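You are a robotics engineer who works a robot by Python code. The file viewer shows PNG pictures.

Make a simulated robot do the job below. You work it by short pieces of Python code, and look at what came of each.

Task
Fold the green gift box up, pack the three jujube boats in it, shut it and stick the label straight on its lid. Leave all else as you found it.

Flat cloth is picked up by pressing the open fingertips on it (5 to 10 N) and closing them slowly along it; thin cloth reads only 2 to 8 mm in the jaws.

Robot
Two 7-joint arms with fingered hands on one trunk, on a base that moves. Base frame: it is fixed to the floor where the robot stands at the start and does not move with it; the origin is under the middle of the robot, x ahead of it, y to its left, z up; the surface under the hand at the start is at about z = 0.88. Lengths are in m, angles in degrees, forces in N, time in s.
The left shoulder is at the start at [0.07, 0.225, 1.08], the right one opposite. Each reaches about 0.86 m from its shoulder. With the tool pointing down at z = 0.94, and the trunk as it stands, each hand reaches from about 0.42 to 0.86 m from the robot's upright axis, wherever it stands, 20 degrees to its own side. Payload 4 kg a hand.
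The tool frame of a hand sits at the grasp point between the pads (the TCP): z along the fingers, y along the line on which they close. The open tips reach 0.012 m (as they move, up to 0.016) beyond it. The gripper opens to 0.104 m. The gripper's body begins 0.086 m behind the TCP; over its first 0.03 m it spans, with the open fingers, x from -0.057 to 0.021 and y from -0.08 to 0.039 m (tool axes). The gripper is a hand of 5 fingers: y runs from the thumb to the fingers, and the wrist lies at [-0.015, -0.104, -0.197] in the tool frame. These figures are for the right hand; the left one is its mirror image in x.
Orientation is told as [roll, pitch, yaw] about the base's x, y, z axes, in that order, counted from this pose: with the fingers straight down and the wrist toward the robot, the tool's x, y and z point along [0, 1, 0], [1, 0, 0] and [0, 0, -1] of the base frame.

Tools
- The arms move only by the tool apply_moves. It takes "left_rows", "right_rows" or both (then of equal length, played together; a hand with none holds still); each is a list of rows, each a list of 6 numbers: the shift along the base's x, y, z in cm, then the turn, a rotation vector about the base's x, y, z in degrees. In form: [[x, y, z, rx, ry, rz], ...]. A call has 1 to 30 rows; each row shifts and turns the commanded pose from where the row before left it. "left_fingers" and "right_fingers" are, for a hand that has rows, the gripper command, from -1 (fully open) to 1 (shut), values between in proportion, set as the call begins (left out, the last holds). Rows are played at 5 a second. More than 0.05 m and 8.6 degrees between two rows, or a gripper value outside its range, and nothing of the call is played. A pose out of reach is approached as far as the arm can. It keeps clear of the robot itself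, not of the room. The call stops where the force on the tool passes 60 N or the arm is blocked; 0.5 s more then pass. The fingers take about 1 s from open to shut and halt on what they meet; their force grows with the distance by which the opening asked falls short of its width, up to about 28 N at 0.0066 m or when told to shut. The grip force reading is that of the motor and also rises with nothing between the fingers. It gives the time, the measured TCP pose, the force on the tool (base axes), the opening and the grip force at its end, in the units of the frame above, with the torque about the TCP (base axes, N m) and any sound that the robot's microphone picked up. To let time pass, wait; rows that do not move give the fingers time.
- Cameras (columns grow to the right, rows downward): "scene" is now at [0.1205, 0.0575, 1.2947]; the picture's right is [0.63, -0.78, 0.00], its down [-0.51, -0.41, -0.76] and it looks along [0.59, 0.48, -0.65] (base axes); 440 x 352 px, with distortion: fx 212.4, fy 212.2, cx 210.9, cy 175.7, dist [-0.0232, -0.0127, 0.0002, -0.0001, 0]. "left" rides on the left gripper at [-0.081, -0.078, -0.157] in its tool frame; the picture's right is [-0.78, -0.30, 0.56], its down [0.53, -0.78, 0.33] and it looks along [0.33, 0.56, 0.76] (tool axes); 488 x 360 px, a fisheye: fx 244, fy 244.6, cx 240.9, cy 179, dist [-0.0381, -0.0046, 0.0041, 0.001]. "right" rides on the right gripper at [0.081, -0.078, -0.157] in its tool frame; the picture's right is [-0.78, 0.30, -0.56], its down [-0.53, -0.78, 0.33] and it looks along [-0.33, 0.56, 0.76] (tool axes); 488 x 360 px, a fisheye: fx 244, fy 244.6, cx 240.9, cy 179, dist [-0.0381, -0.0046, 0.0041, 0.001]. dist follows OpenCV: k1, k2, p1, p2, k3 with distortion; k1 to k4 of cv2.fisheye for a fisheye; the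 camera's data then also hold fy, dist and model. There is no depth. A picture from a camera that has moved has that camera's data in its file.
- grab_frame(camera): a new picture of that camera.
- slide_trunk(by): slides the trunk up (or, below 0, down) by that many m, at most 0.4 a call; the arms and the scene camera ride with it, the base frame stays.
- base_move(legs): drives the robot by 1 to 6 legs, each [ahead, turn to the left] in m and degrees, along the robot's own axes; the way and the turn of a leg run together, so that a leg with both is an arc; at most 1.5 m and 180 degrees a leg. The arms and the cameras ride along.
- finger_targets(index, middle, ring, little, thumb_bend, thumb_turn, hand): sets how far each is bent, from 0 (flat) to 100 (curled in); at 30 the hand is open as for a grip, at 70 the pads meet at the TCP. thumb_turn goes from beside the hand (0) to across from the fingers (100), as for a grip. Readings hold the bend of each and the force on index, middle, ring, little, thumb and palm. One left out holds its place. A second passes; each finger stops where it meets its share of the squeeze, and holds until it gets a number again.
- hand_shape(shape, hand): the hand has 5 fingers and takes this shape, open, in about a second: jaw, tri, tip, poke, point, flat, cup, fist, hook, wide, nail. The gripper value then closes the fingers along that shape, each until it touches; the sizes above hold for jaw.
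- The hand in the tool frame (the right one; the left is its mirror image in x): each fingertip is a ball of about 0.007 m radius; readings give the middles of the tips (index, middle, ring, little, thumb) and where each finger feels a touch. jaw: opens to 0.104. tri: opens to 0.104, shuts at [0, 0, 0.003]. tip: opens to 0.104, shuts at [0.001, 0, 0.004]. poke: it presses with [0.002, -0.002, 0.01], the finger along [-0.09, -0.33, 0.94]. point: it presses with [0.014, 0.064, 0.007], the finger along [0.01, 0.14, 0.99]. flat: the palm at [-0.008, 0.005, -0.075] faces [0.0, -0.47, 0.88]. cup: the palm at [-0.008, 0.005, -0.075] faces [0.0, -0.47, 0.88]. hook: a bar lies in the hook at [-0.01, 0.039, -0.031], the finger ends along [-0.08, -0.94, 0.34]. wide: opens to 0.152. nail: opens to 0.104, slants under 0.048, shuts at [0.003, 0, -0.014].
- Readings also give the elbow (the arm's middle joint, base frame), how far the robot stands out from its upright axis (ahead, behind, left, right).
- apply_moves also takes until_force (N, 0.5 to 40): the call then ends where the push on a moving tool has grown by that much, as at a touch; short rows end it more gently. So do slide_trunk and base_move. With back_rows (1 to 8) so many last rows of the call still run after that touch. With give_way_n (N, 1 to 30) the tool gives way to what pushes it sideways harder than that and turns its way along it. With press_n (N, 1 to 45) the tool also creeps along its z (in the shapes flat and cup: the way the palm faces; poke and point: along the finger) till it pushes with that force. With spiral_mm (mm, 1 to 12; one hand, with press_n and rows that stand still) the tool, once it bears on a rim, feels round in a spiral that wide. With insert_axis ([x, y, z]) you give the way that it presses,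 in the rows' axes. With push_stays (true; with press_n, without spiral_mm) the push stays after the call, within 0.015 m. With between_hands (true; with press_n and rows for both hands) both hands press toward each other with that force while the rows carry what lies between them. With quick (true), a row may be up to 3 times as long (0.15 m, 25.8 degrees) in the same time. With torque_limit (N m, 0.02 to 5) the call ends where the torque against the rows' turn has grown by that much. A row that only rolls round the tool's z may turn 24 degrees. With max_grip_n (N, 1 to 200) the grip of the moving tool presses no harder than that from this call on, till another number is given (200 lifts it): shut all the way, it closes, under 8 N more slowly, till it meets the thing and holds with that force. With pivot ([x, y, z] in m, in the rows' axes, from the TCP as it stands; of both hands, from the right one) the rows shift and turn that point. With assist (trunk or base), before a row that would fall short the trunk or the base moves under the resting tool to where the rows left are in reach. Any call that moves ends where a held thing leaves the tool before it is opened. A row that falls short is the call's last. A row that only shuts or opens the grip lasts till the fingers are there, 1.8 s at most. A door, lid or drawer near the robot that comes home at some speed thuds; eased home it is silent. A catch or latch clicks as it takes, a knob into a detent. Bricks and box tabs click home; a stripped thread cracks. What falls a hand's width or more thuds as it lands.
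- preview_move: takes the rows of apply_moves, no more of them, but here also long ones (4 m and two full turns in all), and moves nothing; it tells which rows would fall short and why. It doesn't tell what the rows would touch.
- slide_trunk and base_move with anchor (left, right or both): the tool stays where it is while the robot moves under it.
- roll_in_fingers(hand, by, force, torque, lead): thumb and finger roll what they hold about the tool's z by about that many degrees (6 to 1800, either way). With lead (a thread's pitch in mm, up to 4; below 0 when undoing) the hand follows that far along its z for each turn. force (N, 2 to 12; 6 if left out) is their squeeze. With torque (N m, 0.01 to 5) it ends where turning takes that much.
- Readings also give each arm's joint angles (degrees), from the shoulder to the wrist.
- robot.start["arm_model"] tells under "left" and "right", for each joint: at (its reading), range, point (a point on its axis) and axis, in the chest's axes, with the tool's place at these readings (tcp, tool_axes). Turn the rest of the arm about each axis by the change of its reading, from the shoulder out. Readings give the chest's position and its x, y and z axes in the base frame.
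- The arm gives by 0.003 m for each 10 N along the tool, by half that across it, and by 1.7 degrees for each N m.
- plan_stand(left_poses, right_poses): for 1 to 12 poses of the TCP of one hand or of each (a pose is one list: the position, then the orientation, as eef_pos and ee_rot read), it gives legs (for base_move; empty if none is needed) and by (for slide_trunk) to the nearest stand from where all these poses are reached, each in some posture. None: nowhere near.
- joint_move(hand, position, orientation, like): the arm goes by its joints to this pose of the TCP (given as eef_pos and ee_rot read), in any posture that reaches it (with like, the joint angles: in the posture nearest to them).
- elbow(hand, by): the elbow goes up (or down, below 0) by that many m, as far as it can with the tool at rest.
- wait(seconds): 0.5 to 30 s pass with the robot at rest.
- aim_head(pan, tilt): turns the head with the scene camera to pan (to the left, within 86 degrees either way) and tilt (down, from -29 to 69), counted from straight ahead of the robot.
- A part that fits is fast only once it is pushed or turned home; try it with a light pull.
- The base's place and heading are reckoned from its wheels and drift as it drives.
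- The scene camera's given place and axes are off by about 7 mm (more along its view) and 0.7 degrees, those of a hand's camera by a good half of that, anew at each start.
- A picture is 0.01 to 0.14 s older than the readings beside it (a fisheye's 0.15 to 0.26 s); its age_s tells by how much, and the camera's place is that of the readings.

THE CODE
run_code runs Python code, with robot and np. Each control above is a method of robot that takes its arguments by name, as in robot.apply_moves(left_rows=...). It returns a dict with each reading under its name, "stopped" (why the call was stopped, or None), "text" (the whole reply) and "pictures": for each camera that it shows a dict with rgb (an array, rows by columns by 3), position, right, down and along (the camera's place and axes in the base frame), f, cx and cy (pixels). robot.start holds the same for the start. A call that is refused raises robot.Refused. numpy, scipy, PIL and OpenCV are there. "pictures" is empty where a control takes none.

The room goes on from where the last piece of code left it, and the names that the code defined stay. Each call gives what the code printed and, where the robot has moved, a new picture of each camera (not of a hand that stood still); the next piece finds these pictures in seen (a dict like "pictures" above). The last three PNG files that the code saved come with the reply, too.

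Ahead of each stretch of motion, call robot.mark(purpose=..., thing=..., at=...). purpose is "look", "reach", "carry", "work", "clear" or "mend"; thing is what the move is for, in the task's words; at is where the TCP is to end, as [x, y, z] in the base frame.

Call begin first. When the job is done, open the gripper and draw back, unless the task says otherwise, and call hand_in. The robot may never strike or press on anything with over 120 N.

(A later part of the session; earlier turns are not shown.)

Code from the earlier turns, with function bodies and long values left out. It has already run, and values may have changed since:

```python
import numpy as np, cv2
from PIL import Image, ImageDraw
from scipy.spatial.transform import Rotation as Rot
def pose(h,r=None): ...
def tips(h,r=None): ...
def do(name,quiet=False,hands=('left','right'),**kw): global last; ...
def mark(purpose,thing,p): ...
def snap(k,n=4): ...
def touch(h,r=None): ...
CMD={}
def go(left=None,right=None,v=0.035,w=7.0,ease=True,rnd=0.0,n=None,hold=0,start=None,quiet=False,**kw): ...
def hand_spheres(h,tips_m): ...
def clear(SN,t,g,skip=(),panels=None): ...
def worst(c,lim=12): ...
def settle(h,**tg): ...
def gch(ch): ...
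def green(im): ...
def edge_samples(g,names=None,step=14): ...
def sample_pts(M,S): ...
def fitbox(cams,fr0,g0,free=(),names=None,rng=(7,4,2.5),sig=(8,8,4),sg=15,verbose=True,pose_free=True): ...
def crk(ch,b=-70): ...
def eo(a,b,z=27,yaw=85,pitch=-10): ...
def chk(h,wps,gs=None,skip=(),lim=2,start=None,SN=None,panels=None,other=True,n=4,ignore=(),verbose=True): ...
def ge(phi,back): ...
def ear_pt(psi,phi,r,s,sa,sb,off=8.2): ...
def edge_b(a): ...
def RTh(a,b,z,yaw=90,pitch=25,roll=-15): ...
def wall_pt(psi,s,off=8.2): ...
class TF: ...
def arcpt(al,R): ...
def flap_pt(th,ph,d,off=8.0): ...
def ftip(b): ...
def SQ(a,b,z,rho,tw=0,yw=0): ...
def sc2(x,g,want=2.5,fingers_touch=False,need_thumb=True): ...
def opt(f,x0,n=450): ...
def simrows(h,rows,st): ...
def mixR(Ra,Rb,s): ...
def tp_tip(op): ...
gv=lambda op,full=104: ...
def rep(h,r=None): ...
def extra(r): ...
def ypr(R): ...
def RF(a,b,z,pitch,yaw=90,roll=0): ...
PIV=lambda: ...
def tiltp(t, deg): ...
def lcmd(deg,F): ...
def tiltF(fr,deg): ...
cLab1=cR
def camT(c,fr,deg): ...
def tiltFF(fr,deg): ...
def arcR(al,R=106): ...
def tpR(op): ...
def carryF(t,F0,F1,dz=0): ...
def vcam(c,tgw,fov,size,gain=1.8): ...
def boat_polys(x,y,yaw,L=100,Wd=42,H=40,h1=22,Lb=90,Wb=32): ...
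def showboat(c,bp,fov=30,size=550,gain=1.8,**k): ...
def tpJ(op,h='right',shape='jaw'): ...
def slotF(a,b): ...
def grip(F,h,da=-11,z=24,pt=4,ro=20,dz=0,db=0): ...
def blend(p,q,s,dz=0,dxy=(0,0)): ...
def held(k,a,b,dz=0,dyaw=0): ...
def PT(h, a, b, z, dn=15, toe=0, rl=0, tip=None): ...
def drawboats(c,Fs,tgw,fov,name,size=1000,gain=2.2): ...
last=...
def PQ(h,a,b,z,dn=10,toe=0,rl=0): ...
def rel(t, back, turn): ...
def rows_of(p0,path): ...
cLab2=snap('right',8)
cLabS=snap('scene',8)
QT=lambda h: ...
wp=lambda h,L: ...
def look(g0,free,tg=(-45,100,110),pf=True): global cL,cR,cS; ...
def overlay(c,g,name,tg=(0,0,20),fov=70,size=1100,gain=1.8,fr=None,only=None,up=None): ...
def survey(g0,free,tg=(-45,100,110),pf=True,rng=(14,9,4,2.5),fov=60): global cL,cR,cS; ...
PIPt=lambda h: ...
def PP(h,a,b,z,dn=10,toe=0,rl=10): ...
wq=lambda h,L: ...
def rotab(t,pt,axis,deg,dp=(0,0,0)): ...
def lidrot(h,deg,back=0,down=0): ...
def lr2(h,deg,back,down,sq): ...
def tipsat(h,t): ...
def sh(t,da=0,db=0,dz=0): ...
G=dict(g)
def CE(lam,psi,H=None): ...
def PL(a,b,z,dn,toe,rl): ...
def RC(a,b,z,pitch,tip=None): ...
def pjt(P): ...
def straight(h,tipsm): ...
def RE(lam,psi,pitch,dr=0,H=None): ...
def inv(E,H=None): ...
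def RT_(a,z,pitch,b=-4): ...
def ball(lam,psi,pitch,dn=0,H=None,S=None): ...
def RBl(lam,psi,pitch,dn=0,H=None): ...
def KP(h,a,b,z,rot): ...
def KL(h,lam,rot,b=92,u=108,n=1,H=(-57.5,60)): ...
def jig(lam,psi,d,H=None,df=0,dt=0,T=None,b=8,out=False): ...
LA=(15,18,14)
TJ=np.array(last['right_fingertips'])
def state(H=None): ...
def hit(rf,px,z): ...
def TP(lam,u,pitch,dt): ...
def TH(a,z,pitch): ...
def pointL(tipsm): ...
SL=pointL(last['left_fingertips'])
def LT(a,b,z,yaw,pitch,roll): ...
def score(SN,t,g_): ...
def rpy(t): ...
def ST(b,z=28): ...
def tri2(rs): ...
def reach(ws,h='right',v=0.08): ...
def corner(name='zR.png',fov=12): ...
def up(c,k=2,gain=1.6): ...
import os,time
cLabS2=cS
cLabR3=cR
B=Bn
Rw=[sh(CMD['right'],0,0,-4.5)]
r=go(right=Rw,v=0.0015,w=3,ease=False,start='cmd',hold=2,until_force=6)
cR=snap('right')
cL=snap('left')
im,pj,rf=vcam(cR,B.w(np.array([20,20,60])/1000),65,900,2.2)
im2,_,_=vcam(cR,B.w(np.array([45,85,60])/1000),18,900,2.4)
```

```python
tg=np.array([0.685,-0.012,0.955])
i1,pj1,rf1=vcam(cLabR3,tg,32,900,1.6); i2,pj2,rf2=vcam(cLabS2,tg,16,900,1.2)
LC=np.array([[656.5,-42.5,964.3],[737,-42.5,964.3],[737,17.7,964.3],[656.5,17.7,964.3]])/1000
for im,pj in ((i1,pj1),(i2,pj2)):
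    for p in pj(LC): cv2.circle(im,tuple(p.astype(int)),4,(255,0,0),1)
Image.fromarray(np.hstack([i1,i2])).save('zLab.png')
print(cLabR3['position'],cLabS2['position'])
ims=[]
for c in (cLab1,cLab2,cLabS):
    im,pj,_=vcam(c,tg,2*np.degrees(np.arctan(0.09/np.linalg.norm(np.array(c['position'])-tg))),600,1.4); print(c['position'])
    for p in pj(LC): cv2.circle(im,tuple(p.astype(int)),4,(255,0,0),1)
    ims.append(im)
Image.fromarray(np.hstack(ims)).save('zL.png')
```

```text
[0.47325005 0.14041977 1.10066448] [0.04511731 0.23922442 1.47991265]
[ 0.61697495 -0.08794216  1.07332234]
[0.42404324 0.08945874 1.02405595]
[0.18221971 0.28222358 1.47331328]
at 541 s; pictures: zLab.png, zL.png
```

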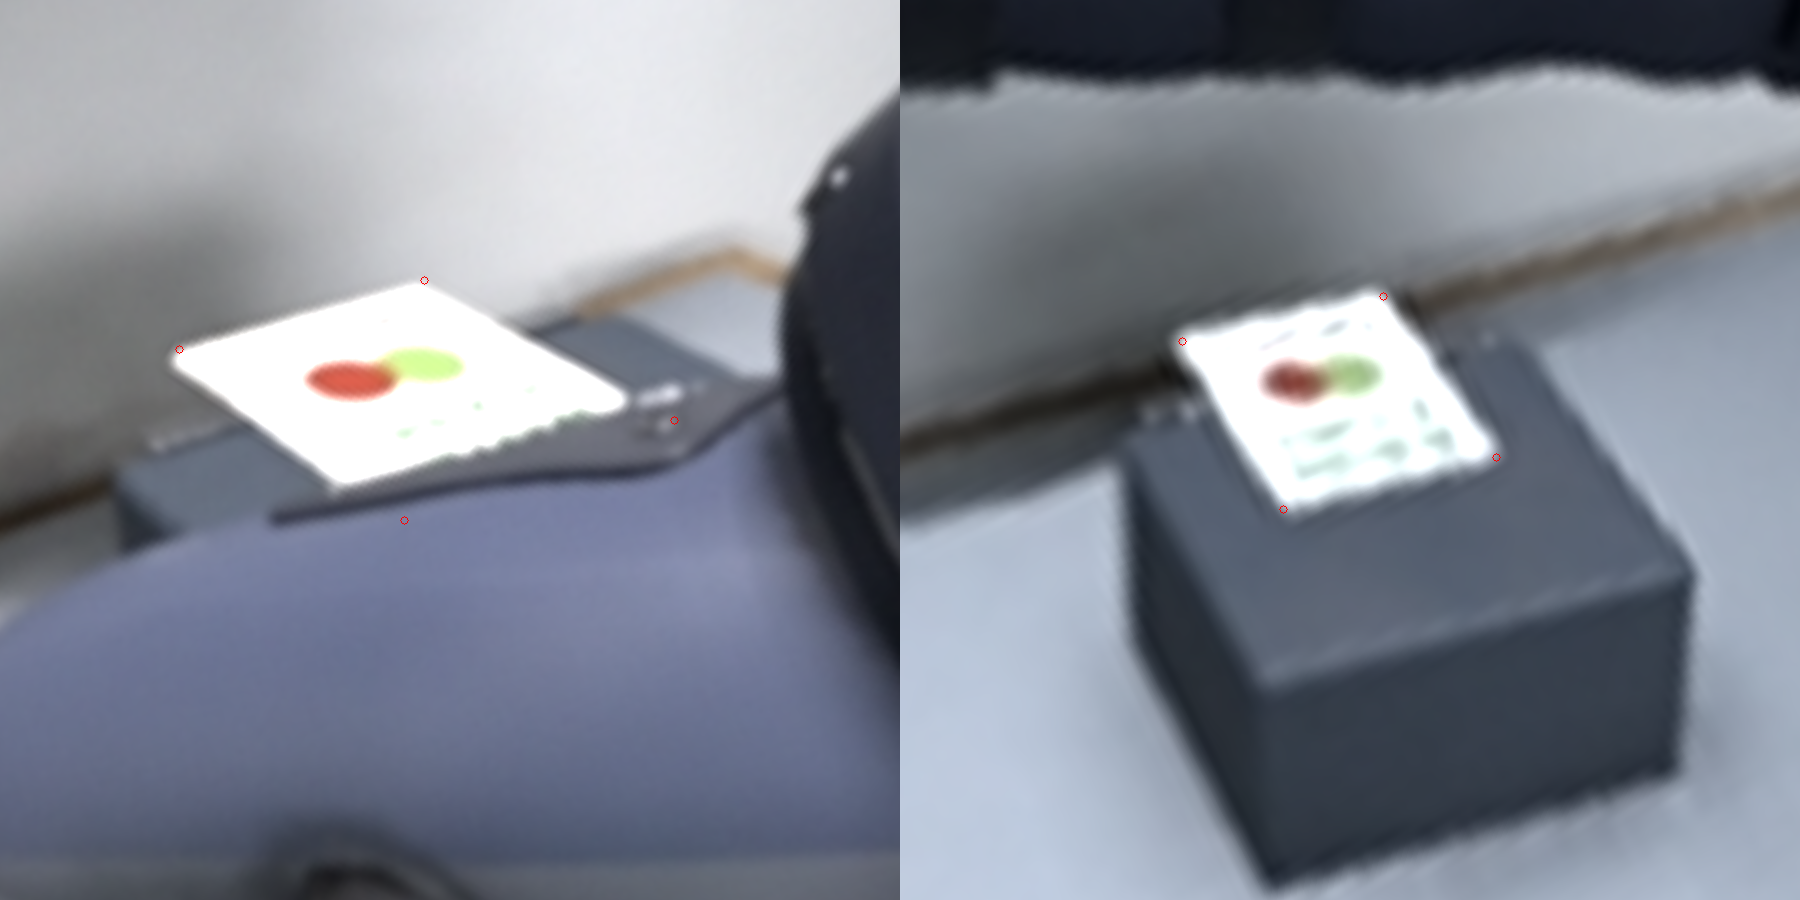

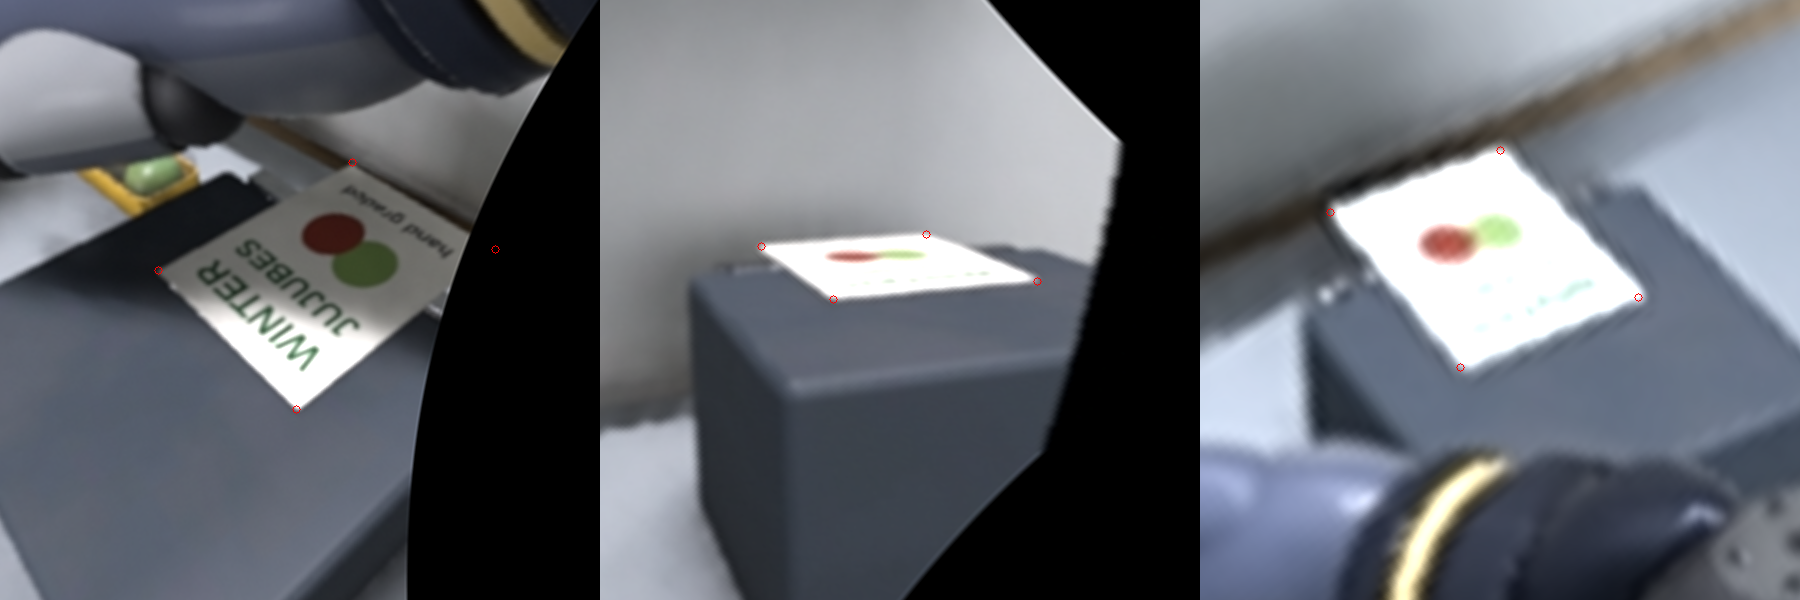

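View /tmp/sheet.png

```text
The path /tmp/sheet.png does not exist. Please provide a valid path.
```

```python
print(os.getcwd())
for f in ('sheet.png','sheet_r.png'):
    im=Image.open(f); print(f,im.size); im.thumbnail((1700,1700)); im.save('v_'+f)
```

```text
/workdir/runs/start0
sheet.png (1200, 1200)
sheet_r.png (900, 900)
at 541 s; pictures: v_sheet.png, v_sheet_r.png
```

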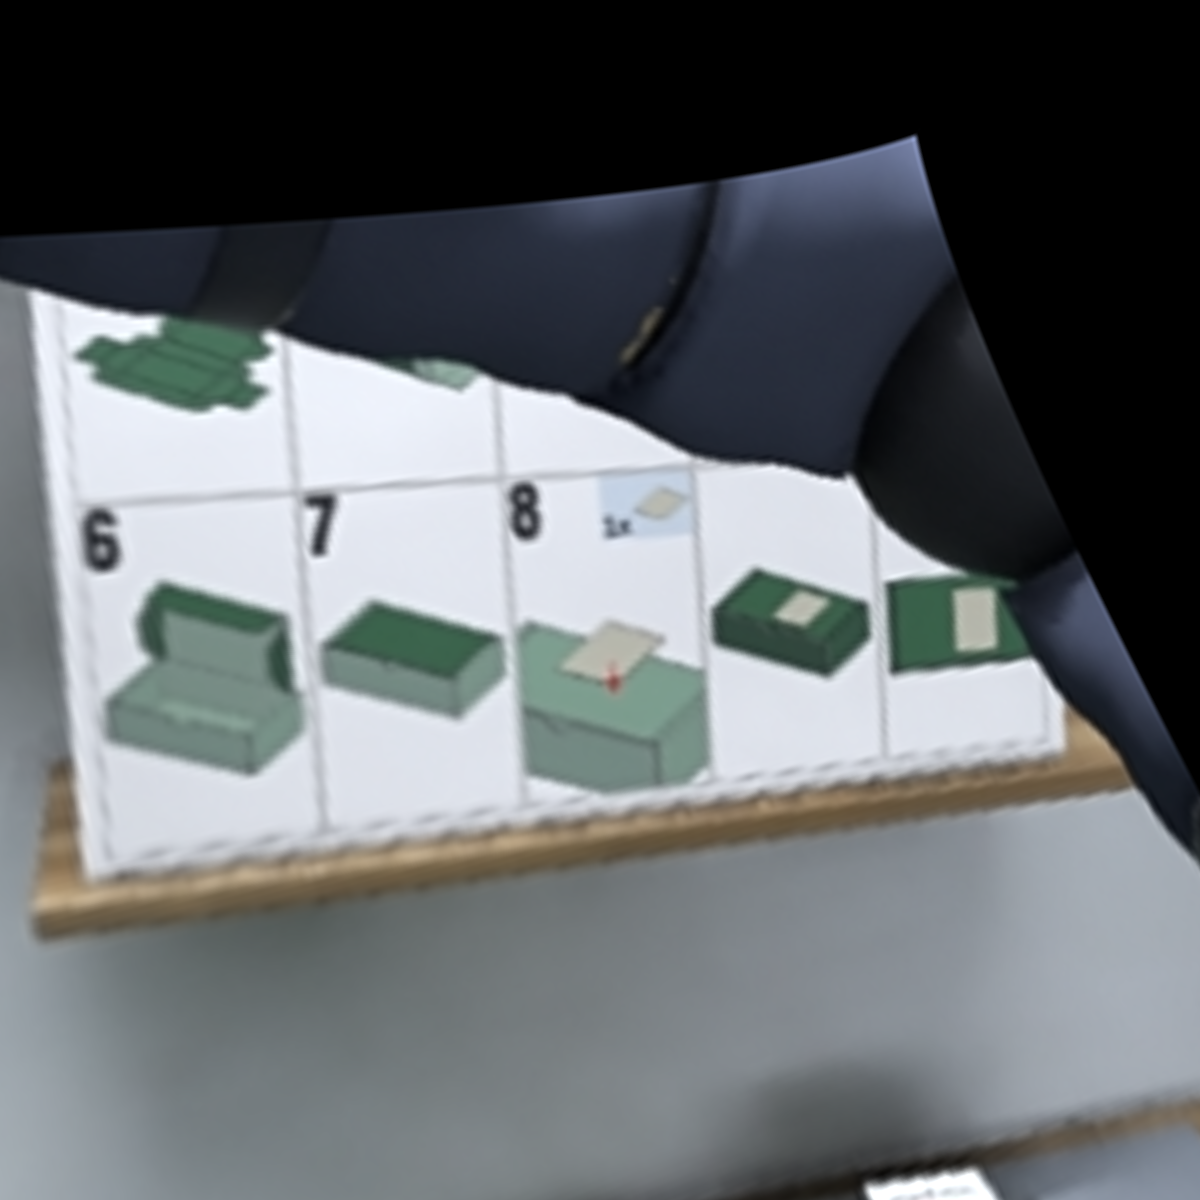

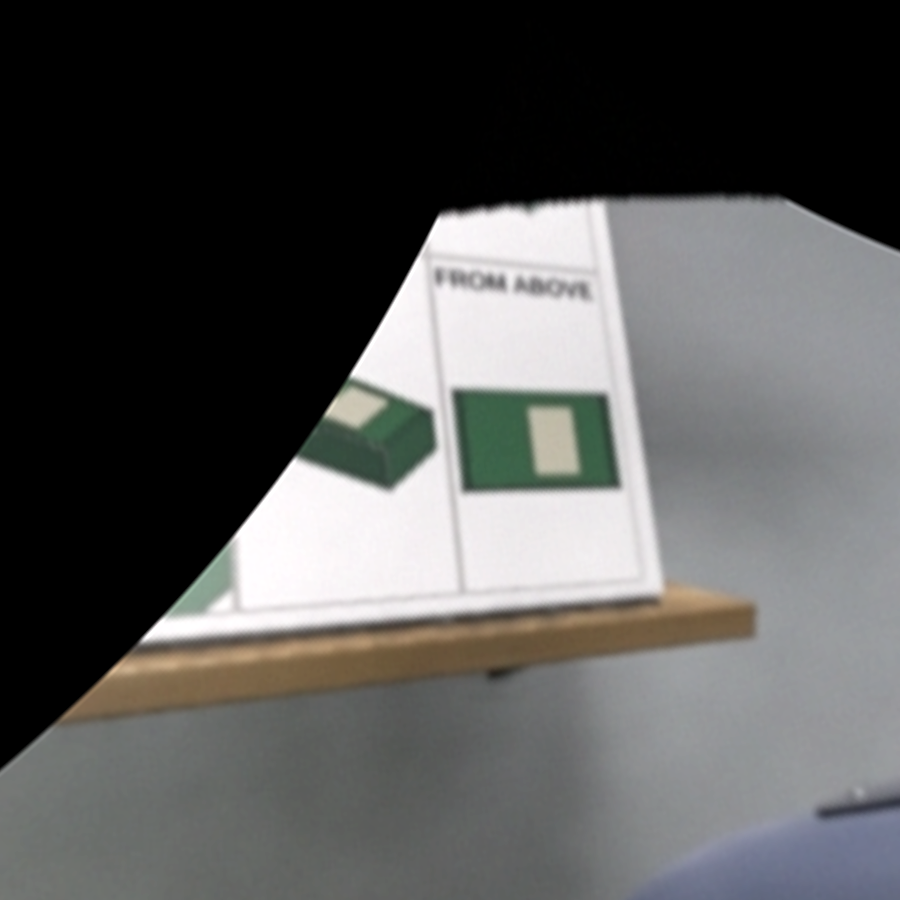

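```python
print(tpJ(60,'right','tip')*1000, tpJ(80,'right','tip')*1000)
G['lid']=90; G['flap']=90; G['wL']=G['wR']=89
def LG(p,yaw,th,mid=np.array([0.001,0,0.004]),side=0):
    # right hand pinching across a label whose long axis has world yaw `yaw`; fingers lean forward by th; p = pinch middle (world, m)
    t=np.radians(th); z=np.array([np.sin(t),0,-np.cos(t)]); y=np.array([0,1.,0]); x=np.cross(y,z)
    R=Rot.from_euler('z',yaw,degrees=True).as_matrix()@Rot.from_euler('x',side,degrees=True).as_matrix()@np.c_[x,y,z]
    return (np.array(p)-R@mid,R)
S80=hand_spheres('right',tpJ(80,'right','tip')); S60=hand_spheres('right',tpJ(60,'right','tip'))
pg=np.array([0.727,-0.0115,0.9635])
for th in (20,25,30,35,45):
    t=LG(pg,0.5,th); up_=(t[0]+[0.012,0,0.04],t[1])
    print(th,worst(clear(S80,t,G),60),worst(clear(S60,up_,G),60))
    pre=(t[0]+[-0.06,0,0.06],t[1]); via=LG([0.60,0.22,1.06],-35,th*0.6)
    pl=LG(B.w(np.array([30,22,72])/1000),B.yaw,th)
    print('  ',reach([sh(CMD['right'],0,0,50),via,pre,t,up_,pre,pl],v=0.3))
```

```text
[[  0.   37.    4. ]
 [ -9.2  -3.9 -47.2]
 [-25.3  -7.2 -55.6]
 [-36.   -7.8 -61.5]
 [  0.  -37.5   3. ]] [[  0.   47.    4. ]
 [ -9.2  -3.9 -47.2]
 [-25.3  -7.2 -55.6]
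 [-36.   -7.8 -61.5]
 [  0.  -47.5   3. ]]
20 {'disp': (-1.7, 'thumb3'), 'shelf': (7.8, 'wrist')} {'shelf': (-14.5, 'wrist'), 'disp': (39.2, 'index3')}
   every row is in reach
25 {'disp': (-1.7, 'thumb3'), 'shelf': (25.1, 'wrist')} {'shelf': (1.4, 'wrist'), 'disp': (39.3, 'index3')}
   every row is in reach
30 {'disp': (-1.8, 'thumb3'), 'shelf': (42.6, 'wrist')} {'shelf': (16.8, 'wrist'), 'disp': (39.3, 'thumb3')}
   every row is in reach
35 {'disp': (-1.9, 'thumb3')} {'shelf': (31.7, 'wrist'), 'disp': (39.3, 'thumb3')}
   every row is in reach
45 {'disp': (-2.0, 'thumb3')} {'disp': (39.2, 'thumb3'), 'shelf': (58.1, 'palm')}
   every row is in reach
at 541 s; pictures: scene
```

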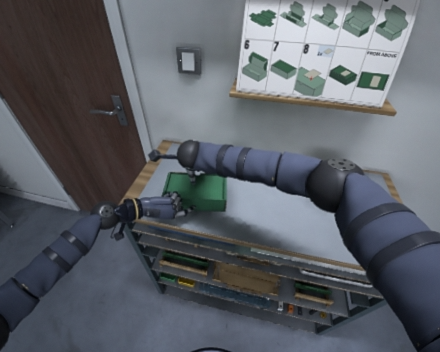

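```python
Lw=[PL(-85,20,40,*LA),PL(-125,140,150,28,18,14)]
Rw=[sh(CMD['right'],0,0,12),sh(CMD['right'],0,-30,75)]
ok=chk('left',Lw,G,SN=SL,other=True,lim=2); print(reach(Lw,'left'),reach(Rw))
if ok:
    mark('clear','green gift box',Rw[-1])
    r=go(right=Rw,left=Lw,v=0.025,rnd=0.008,start='cmd')
    r=do('hand_shape',shape='tip',hand='right')
    cR=snap('right'); cL=snap('left'); cS=snap('scene')
    im,pj,rf=vcam(cR,B.w(np.array([0,10,60])/1000),60,900,2.0); im2,_,_=vcam(cL,B.w(np.array([0,0,50])/1000),36,900,2.4)
    Image.fromarray(np.hstack([im,im2])).save('zR.png'); print(np.array(last['right_fingertips'])*1000)
```

```text
clear {'back': (7.2, 'index3', 0)}
every row is in reach every row is in reach
t 543.2 stopped None
L box [-97.  195.1 163.8] rpy [  63.4    4.2 -112.3] F [-0.5 -0.5 -0.2] gap 0.0001 point bend [29.0, 100.0, 100.0, 100.0, 98.0, 87.0] ff [0.0, 0.0, 0.1, 0.1, 0.0, 0.1]
R box [ 36.4 -25.9 143.5] rpy [ 0.1 -4.9  0. ] F [ 1.8 -0.2  0.4] gap 0.0451 jaw bend [53.0, 53.0, 52.0, 53.0, 52.0, 100.0] ff [0.0, 0.0, 0.0, 0.1, 0.0, 0.0]
  | left joints allow a turn about the tool's z of: [190.0, -200.0] | right joints allow a turn about the tool's z of: [60.0, -100.0]
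t 544.1 stopped None
L box [-96.8 195.3 163.6] rpy [  63.5    4.2 -112.3] F [ 0.5  0.3 -0.2] gap 0.0001 point bend [29.0, 100.0, 100.0, 100.0, 98.0, 87.0] ff [0.0, 0.0, 0.0, 0.1, 0.0, 0.0]
R box [ 36.7 -26.2 141.6] rpy [ 0.1 -4.8  0. ] F [ 0.3 -0.6 -0.6] gap 0.0895 tip bend [32.0, 90.0, 93.0, 92.0, 35.0, 98.0] ff [0.0, 0.0, 0.1, 0.1, 0.0, 0.0]
[[ -0.4  58.    2.7]
 [ -9.4  -3.7 -43.4]
 [-25.6  -7.8 -53.5]
 [-37.2  -8.4 -55.2]
 [ -0.1 -58.7   0.8]]
at 549 s; pictures: scene, right, left, zR.png
```

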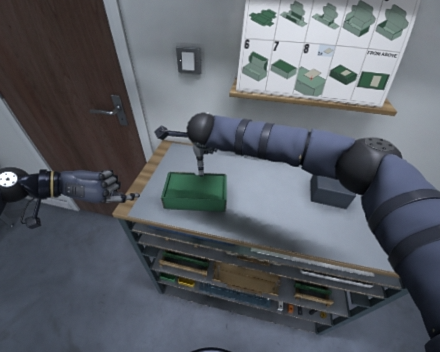

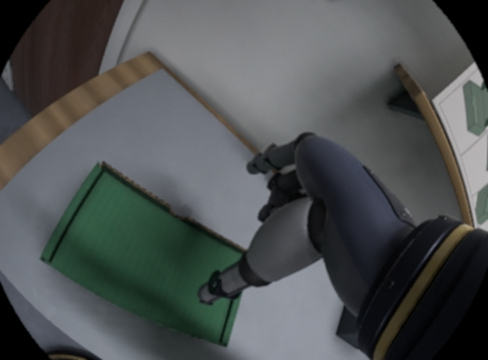

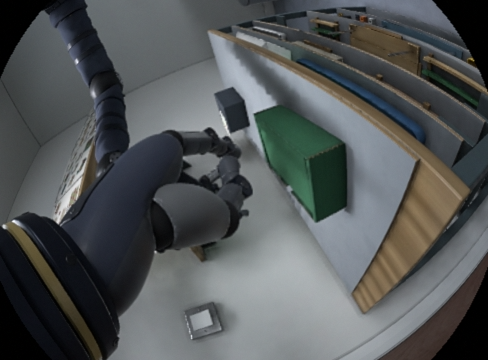

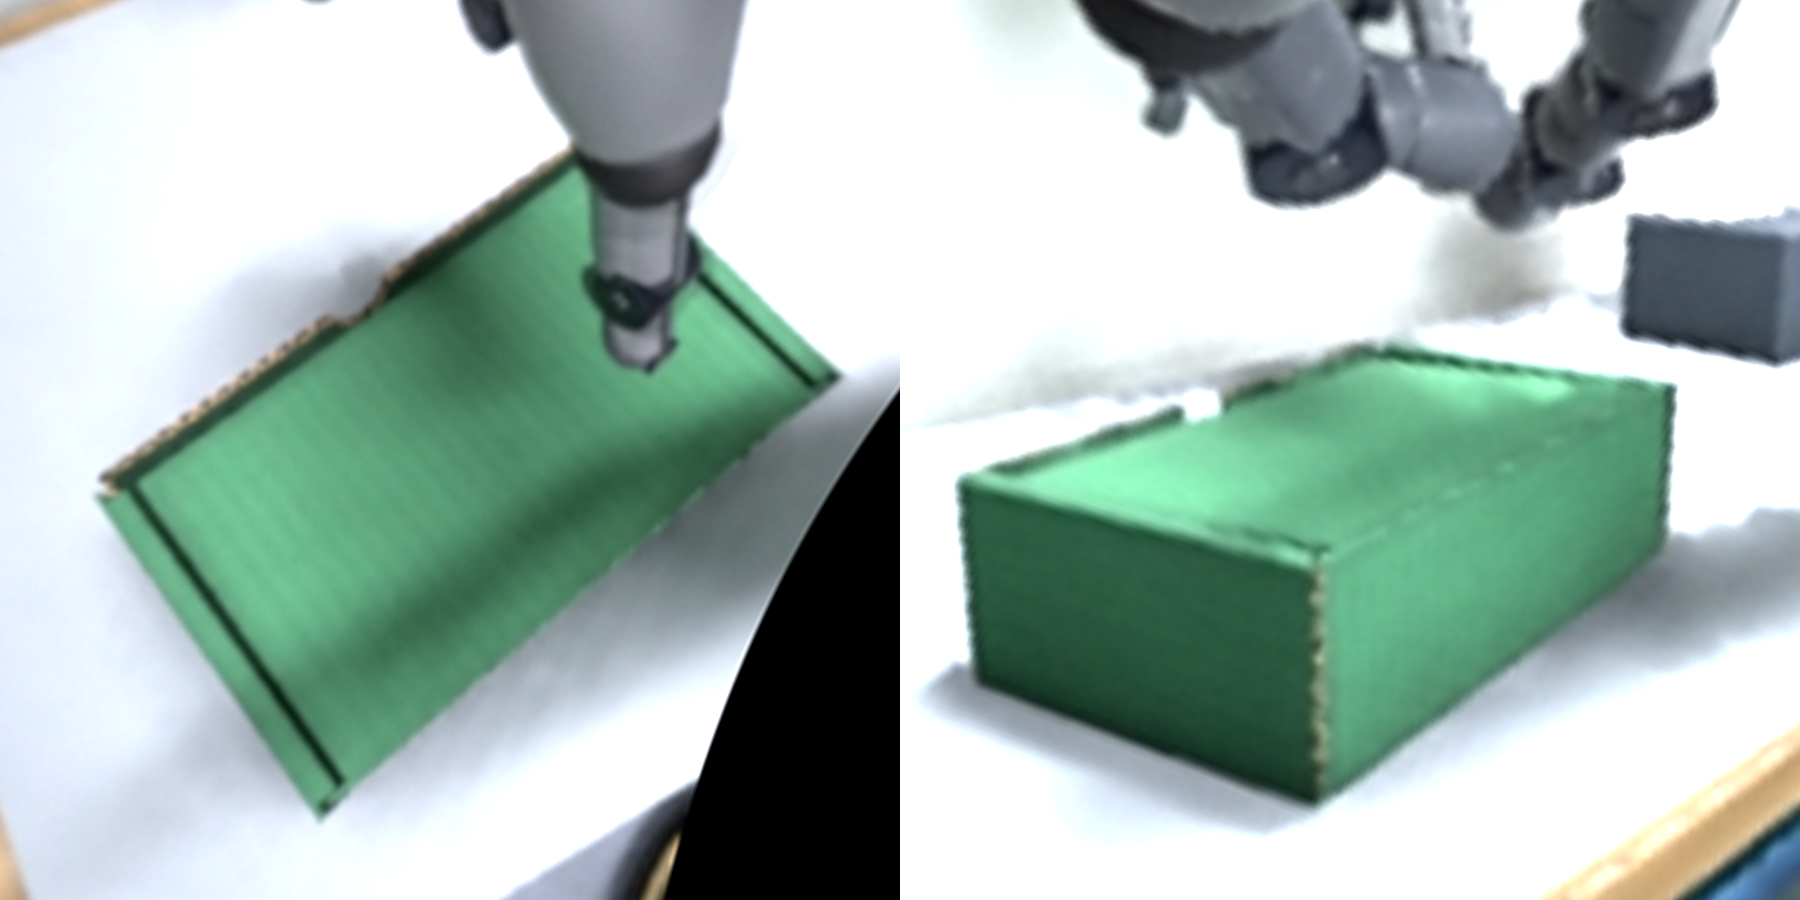

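```python
G['lid']=92; G['flap']=89
cB1=(cR,cS,cL)
Bn,Gn=fitbox([cR,cS,cL],B,G,free=('lid',))
print((B.l(Bn.o)*1000).round(1),Bn.yaw-B.yaw,Gn['lid'],Bn.yaw)
S104=hand_spheres('right',last['right_fingertips'])
tG=LG(pg,0.5,35); pre=(tG[0]+[-0.030,0,0.040],tG[1])
via=LG([0.60,0.24,1.055],-38,20)
ok=chk('right',[via,pre],G,SN=S104,lim=8,n=8); print(reach([via,pre,tG]))
if ok:
    mark('reach','label',tG)
    r=go(right=[via,pre],v=0.042,w=7.5,rnd=0.05,start='cmd',right_fingers=gv(0.080,0.104))
    cR=snap('right'); cS=snap('scene'); cLabR4=cR
    im,pjA,rfA=vcam(cR,np.array([0.70,-0.012,0.965]),50,1400,1.3)
    for p in pjA(LC): cv2.circle(im,tuple(p.astype(int)),4,(255,0,0),1)
    Image.fromarray(im).save('zR.png'); print(np.array(last['right_fingertips'])*1000, cR['position'])
```

```text
edges 347 med 0.82 shift [-0.2 -0.7 -0.1] sd [0.1 0.2 0.1 0.2] {'lid': 91.0}
[-0.2 -0.7  0. ] -0.11481017795230208 90.9832765072945 14.768966292825683
clear {}
every row is in reach
t 554.7 stopped None
L box [-96.8 195.1 163.6] rpy [  63.5    4.2 -112.3] F [ 0.5  0.4 -0.9] gap 0.0001 point bend [29.0, 100.0, 100.0, 100.0, 98.0, 87.0] ff [0.0, 0.0, 0.0, 0.1, 0.0, 0.1]
R box [  81.5 -488.3  117. ] rpy [-34.7  -0.2  75.6] F [ 0.   0.1 -0.6] gap 0.0798 tip bend [39.0, 93.0, 95.0, 96.0, 39.0, 98.0] ff [0.0, 0.0, 0.0, 0.0, 0.0, 0.0]
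  | right joints allow a turn about the tool's z of: [40.0, -110.0]
[[  0.   47.2   4.7]
 [ -8.6  -3.6 -46.7]
 [-25.7  -7.1 -54.8]
 [-37.4  -7.5 -62.8]
 [ -0.1 -47.7   3.3]] [ 0.5421947  -0.0916201   1.09334292]
at 555 s; pictures: scene, right, zR.png
```

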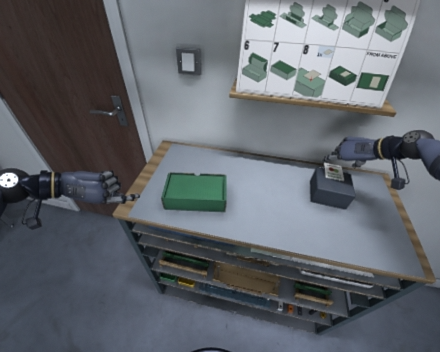

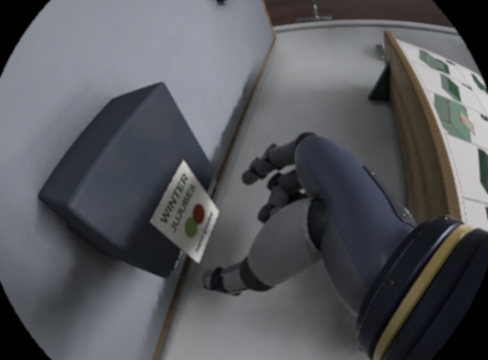

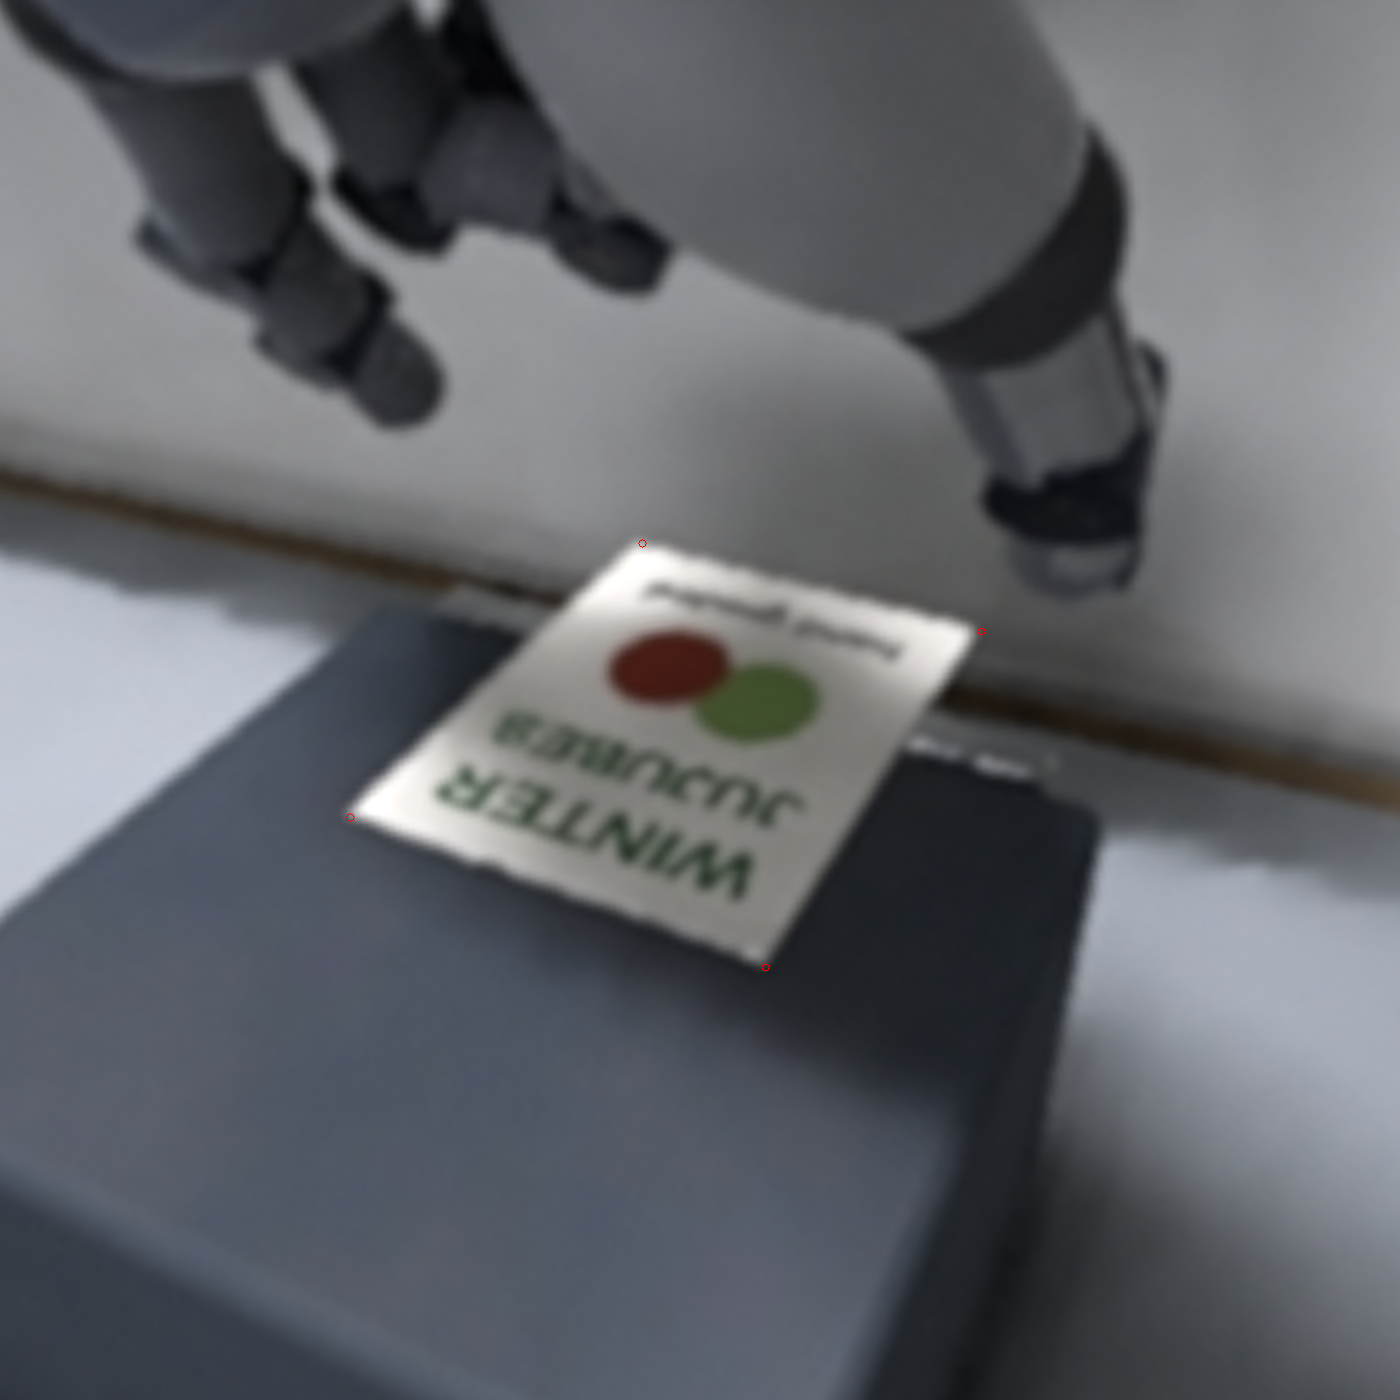

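```python
from scipy.optimize import least_squares
def quad(c,corners,fov=50,size=1400,tg=None,rng=14):
    # sub-pixel label corners from its four edges (bright on darker ground)
    tg=corners.mean(0) if tg is None else tg
    im,pj,rf=vcam(c,tg,fov,size,1.0); g=cv2.GaussianBlur(im.astype(np.float32)[...,0],(0,0),1.5); P=pj(corners); cen=P.mean(0); lines=[]
    for i in range(4):
        p,q=P[i],P[(i+1)%4]; d=(q-p)/np.linalg.norm(q-p); n=np.array([-d[1],d[0]]); n=n if n@(p-cen)>0 else -n
        pts=[]
        for s in np.linspace(0.08,0.92,40):
            m=p+(q-p)*s; ks=np.arange(-rng,rng+.1,0.5); S_=m+ks[:,None]*n
            v=cv2.remap(g,S_[:,0].astype(np.float32)[None],S_[:,1].astype(np.float32)[None],cv2.INTER_LINEAR)[0]; dv=-np.gradient(v); k=dv.argmax()
            if dv[k]>1.0 and 0<k<len(ks)-1: pts.append(S_[k])
        pts=np.array(pts); L=cv2.fitLine(pts.astype(np.float32),cv2.DIST_HUBER,1.0,0.01,0.01).ravel(); lines.append((L[2:],L[:2]))
    out=[]
    for i in range(4):
        (p1,d1),(p2,d2)=lines[i-1],lines[i]; s=np.linalg.solve(np.c_[d1,-d2],p2-p1); out.append(p1+s[0]*d1)
    return np.array(out),pj,rf,im
def labC(x):
    R=Rot.from_euler('ZYX',x[3:6],degrees=True).as_matrix(); return x[:3]/1000+np.array([[-40,-30,0],[40,-30,0],[40,30,0],[-40,30,0]])/1000@R.T
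Q,pj,rf,im=quad(cR,LC); print(Q.round(1))
f=least_squares(lambda x:(pj(labC(np.r_[x,0,0]))-Q).ravel(),[697,-12,964,0]); print('flat',f.x.round(1),f.fun.round(1))
f2=least_squares(lambda x:(pj(labC(x))-Q).ravel(),[697,-12,964,0,0,0]); print('free',f2.x.round(1),f2.fun.round(1))
def hw(rf,px,z):
    o,d=rf(*px); return ((o+d*(z/1000-o[2])/d[2])*1000).round(1)
print([hw(rf,q,964.3) for q in Q])
im,pj,rf=vcam(cR,np.array([0.712,-0.012,0.965]),40,1600,2.2)
t=pose('right')
for i in (0,4):
    p=t[0]+t[1]@np.array(last['right_fingertips'][i]); u=pj(p)[0]; rr=np.linalg.norm(pj(p+[0,0,0.007])[0]-u)/np.sqrt(1-((p-cR['position'])[2]/np.linalg.norm(p-cR['position']))**2); cv2.circle(im,tuple(u.astype(int)),int(rr),(0,255,255),1)
for x_ in (704,708,712,716,720):
    for ys in ((-75,-50),(25,50)):
        P=pj(np.array([[x_,y_,963] for y_ in ys])/1000); cv2.line(im,tuple(P[0].astype(int)),tuple(P[1].astype(int)),(255,0,0),1); cv2.putText(im,str(x_),tuple(P[0 if ys[0]<0 else 1].astype(int)),0,0.5,(255,255,0))
Image.fromarray(im[200:1150]).save('zR.png')
```

```text
[[769.6 946.5]
 [986.9 613.1]
 [643.8 525.5]
 [350.6 794.9]]
flat [ 6.952e+02 -1.240e+01  9.660e+02  2.000e-01] [-1.4  1.3 -1.1 -1.7  1.1 -2.3  1.6  1.7]
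free [ 6.945e+02 -1.280e+01  9.665e+02  3.000e-01  7.000e-01 -1.000e-01] [ 0.2 -0.2 -0.4  0.1  0.5 -0.2 -0.3  0.2]
[array([657.1, -42. , 964.3]), array([737.5, -41.9, 964.3]), array([736.9,  18.9, 964.3]), array([656.8,  19.3, 964.3])]
at 555 s; pictures: zR.png
```

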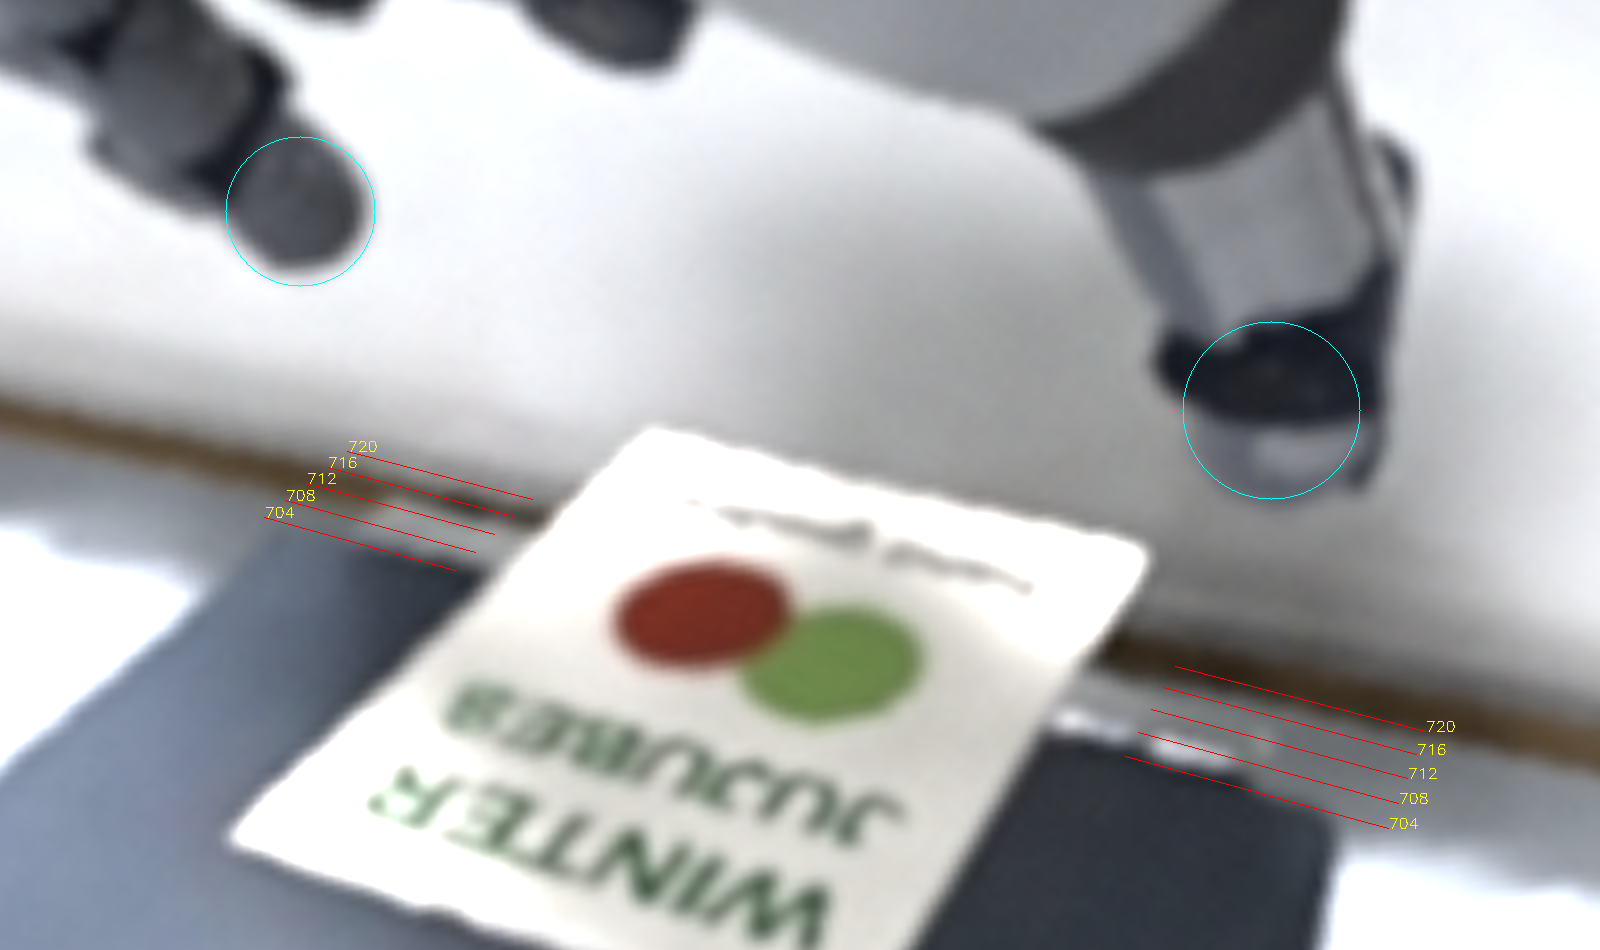

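```python
MID=np.array([0,-0.0002,0.0042])
pg=np.array([0.727,-0.0118,0.9645]); tG=LG(pg,0.2,35,MID)
Rw=[(tG[0]+[-0.008,0,0.020],tG[1]),tG]
mark('reach','label',tG)
r=go(right=Rw,v=0.014,w=4,rnd=0.006,start='cmd',right_fingers=gv(0.074,0.104),hold=1)
cR=snap('right'); cLabR5=cR
LC2=labC(np.array([696,-12,965,0.2,0,0]))
Q5,pj5,rf5,im5=quad(cR,LC2); Q4,pj4,rf4,_=quad(cLabR4,LC2)
P=[tri2([rf4(*a),rf5(*b)]) for a,b in zip(Q4,Q5)]; print([((p*1000).round(1),np.round(np.array(e)*1000,1)) for p,e in P])
f=least_squares(lambda x:(pj5(labC(np.r_[x,0,0]))-Q5).ravel(),[697,-12,964,0]); print('flat',f.x.round(1),f.fun.round(1))
f2=least_squares(lambda x:(pj5(labC(x))-Q5).ravel(),[697,-12,964,0,0,0]); print('free',f2.x.round(1),f2.fun.round(1))
t=pose('right'); print([((t[0]+t[1]@np.array(last['right_fingertips'][i]))*1000).round(1) for i in (0,4)])
im,pj,rf=vcam(cR,np.array([0.712,-0.012,0.965]),46,1500,1.8)
for p in pj(labC(f2.x)): cv2.circle(im,tuple(p.astype(int)),4,(255,0,0),1)
Image.fromarray(im[250:1250]).save('zR.png')
```

```text
t 556.2 stopped None
L box [-96.7 195.1 163.7] rpy [  63.5    4.2 -112.3] F [-0.2 -0.7  0. ] gap 0.0001 point bend [29.0, 100.0, 100.0, 100.0, 98.0, 87.0] ff [0.1, 0.1, 0.0, 0.0, 0.1, 0.0]
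R box [ 110.1 -497.3   76.9] rpy [-34.7  -0.1  75.6] F [ 0.6  0.3 -0.5] gap 0.0729 tip bend [41.0, 93.0, 95.0, 96.0, 43.0, 100.0] ff [0.0, 0.0, 0.1, 0.1, 0.1, 0.0]
  | right joints allow a turn about the tool's z of: [80.0, -30.0]
Traceback (most recent call last):
  File "code313", line 8, in <module>
    Q5,pj5,rf5,im5=quad(cR,LC2); Q4,pj4,rf4,_=quad(cLabR4,LC2)
                   ~~~~^^^^^^^^
  File "code312", line 13, in quad
    pts=np.array(pts); L=cv2.fitLine(pts.astype(np.float32),cv2.DIST_HUBER,1.0,0.01,0.01).ravel(); lines.append((L[2:],L[:2]))
                         ~~~~~~~~~~~^^^^^^^^^^^^^^^^^^^^^^^^^^^^^^^^^^^^^^^^^^^^^^^^^^^^^
cv2.error: OpenCV(4.12.0) /io/opencv/modules/imgproc/src/linefit.cpp:618: error: (-215:Assertion failed) npoints2 >= 0 || npoints3 >= 0 in function 'fitLine'
at 556 s; pictures: scene, right
```

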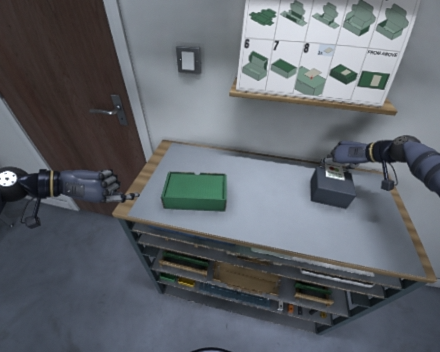

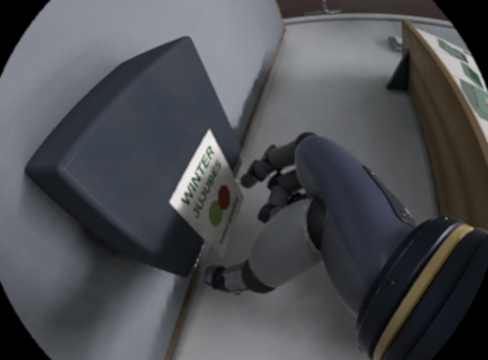

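```python
t=pose('right'); print([((t[0]+t[1]@np.array(last['right_fingertips'][i]))*1000).round(1) for i in (0,4)])
im,pj5,rf5=vcam(cR,LC2.mean(0),50,1400,1.8)
for p in pj5(LC2): cv2.circle(im,tuple(p.astype(int)),4,(255,0,0),1)
print(pj5(LC2).round(0))
Image.fromarray(im).save('zR.png')
Q4,pj4,rf4,_=quad(cLabR4,LC2)
```

```text
[array([728.5,  30.1, 965.5]), array([728.1, -58.8, 966.8])]
[[ 746.  995.]
 [1072.  627.]
 [ 672.  522.]
 [ 256.  787.]]
at 556 s; pictures: zR.png
```

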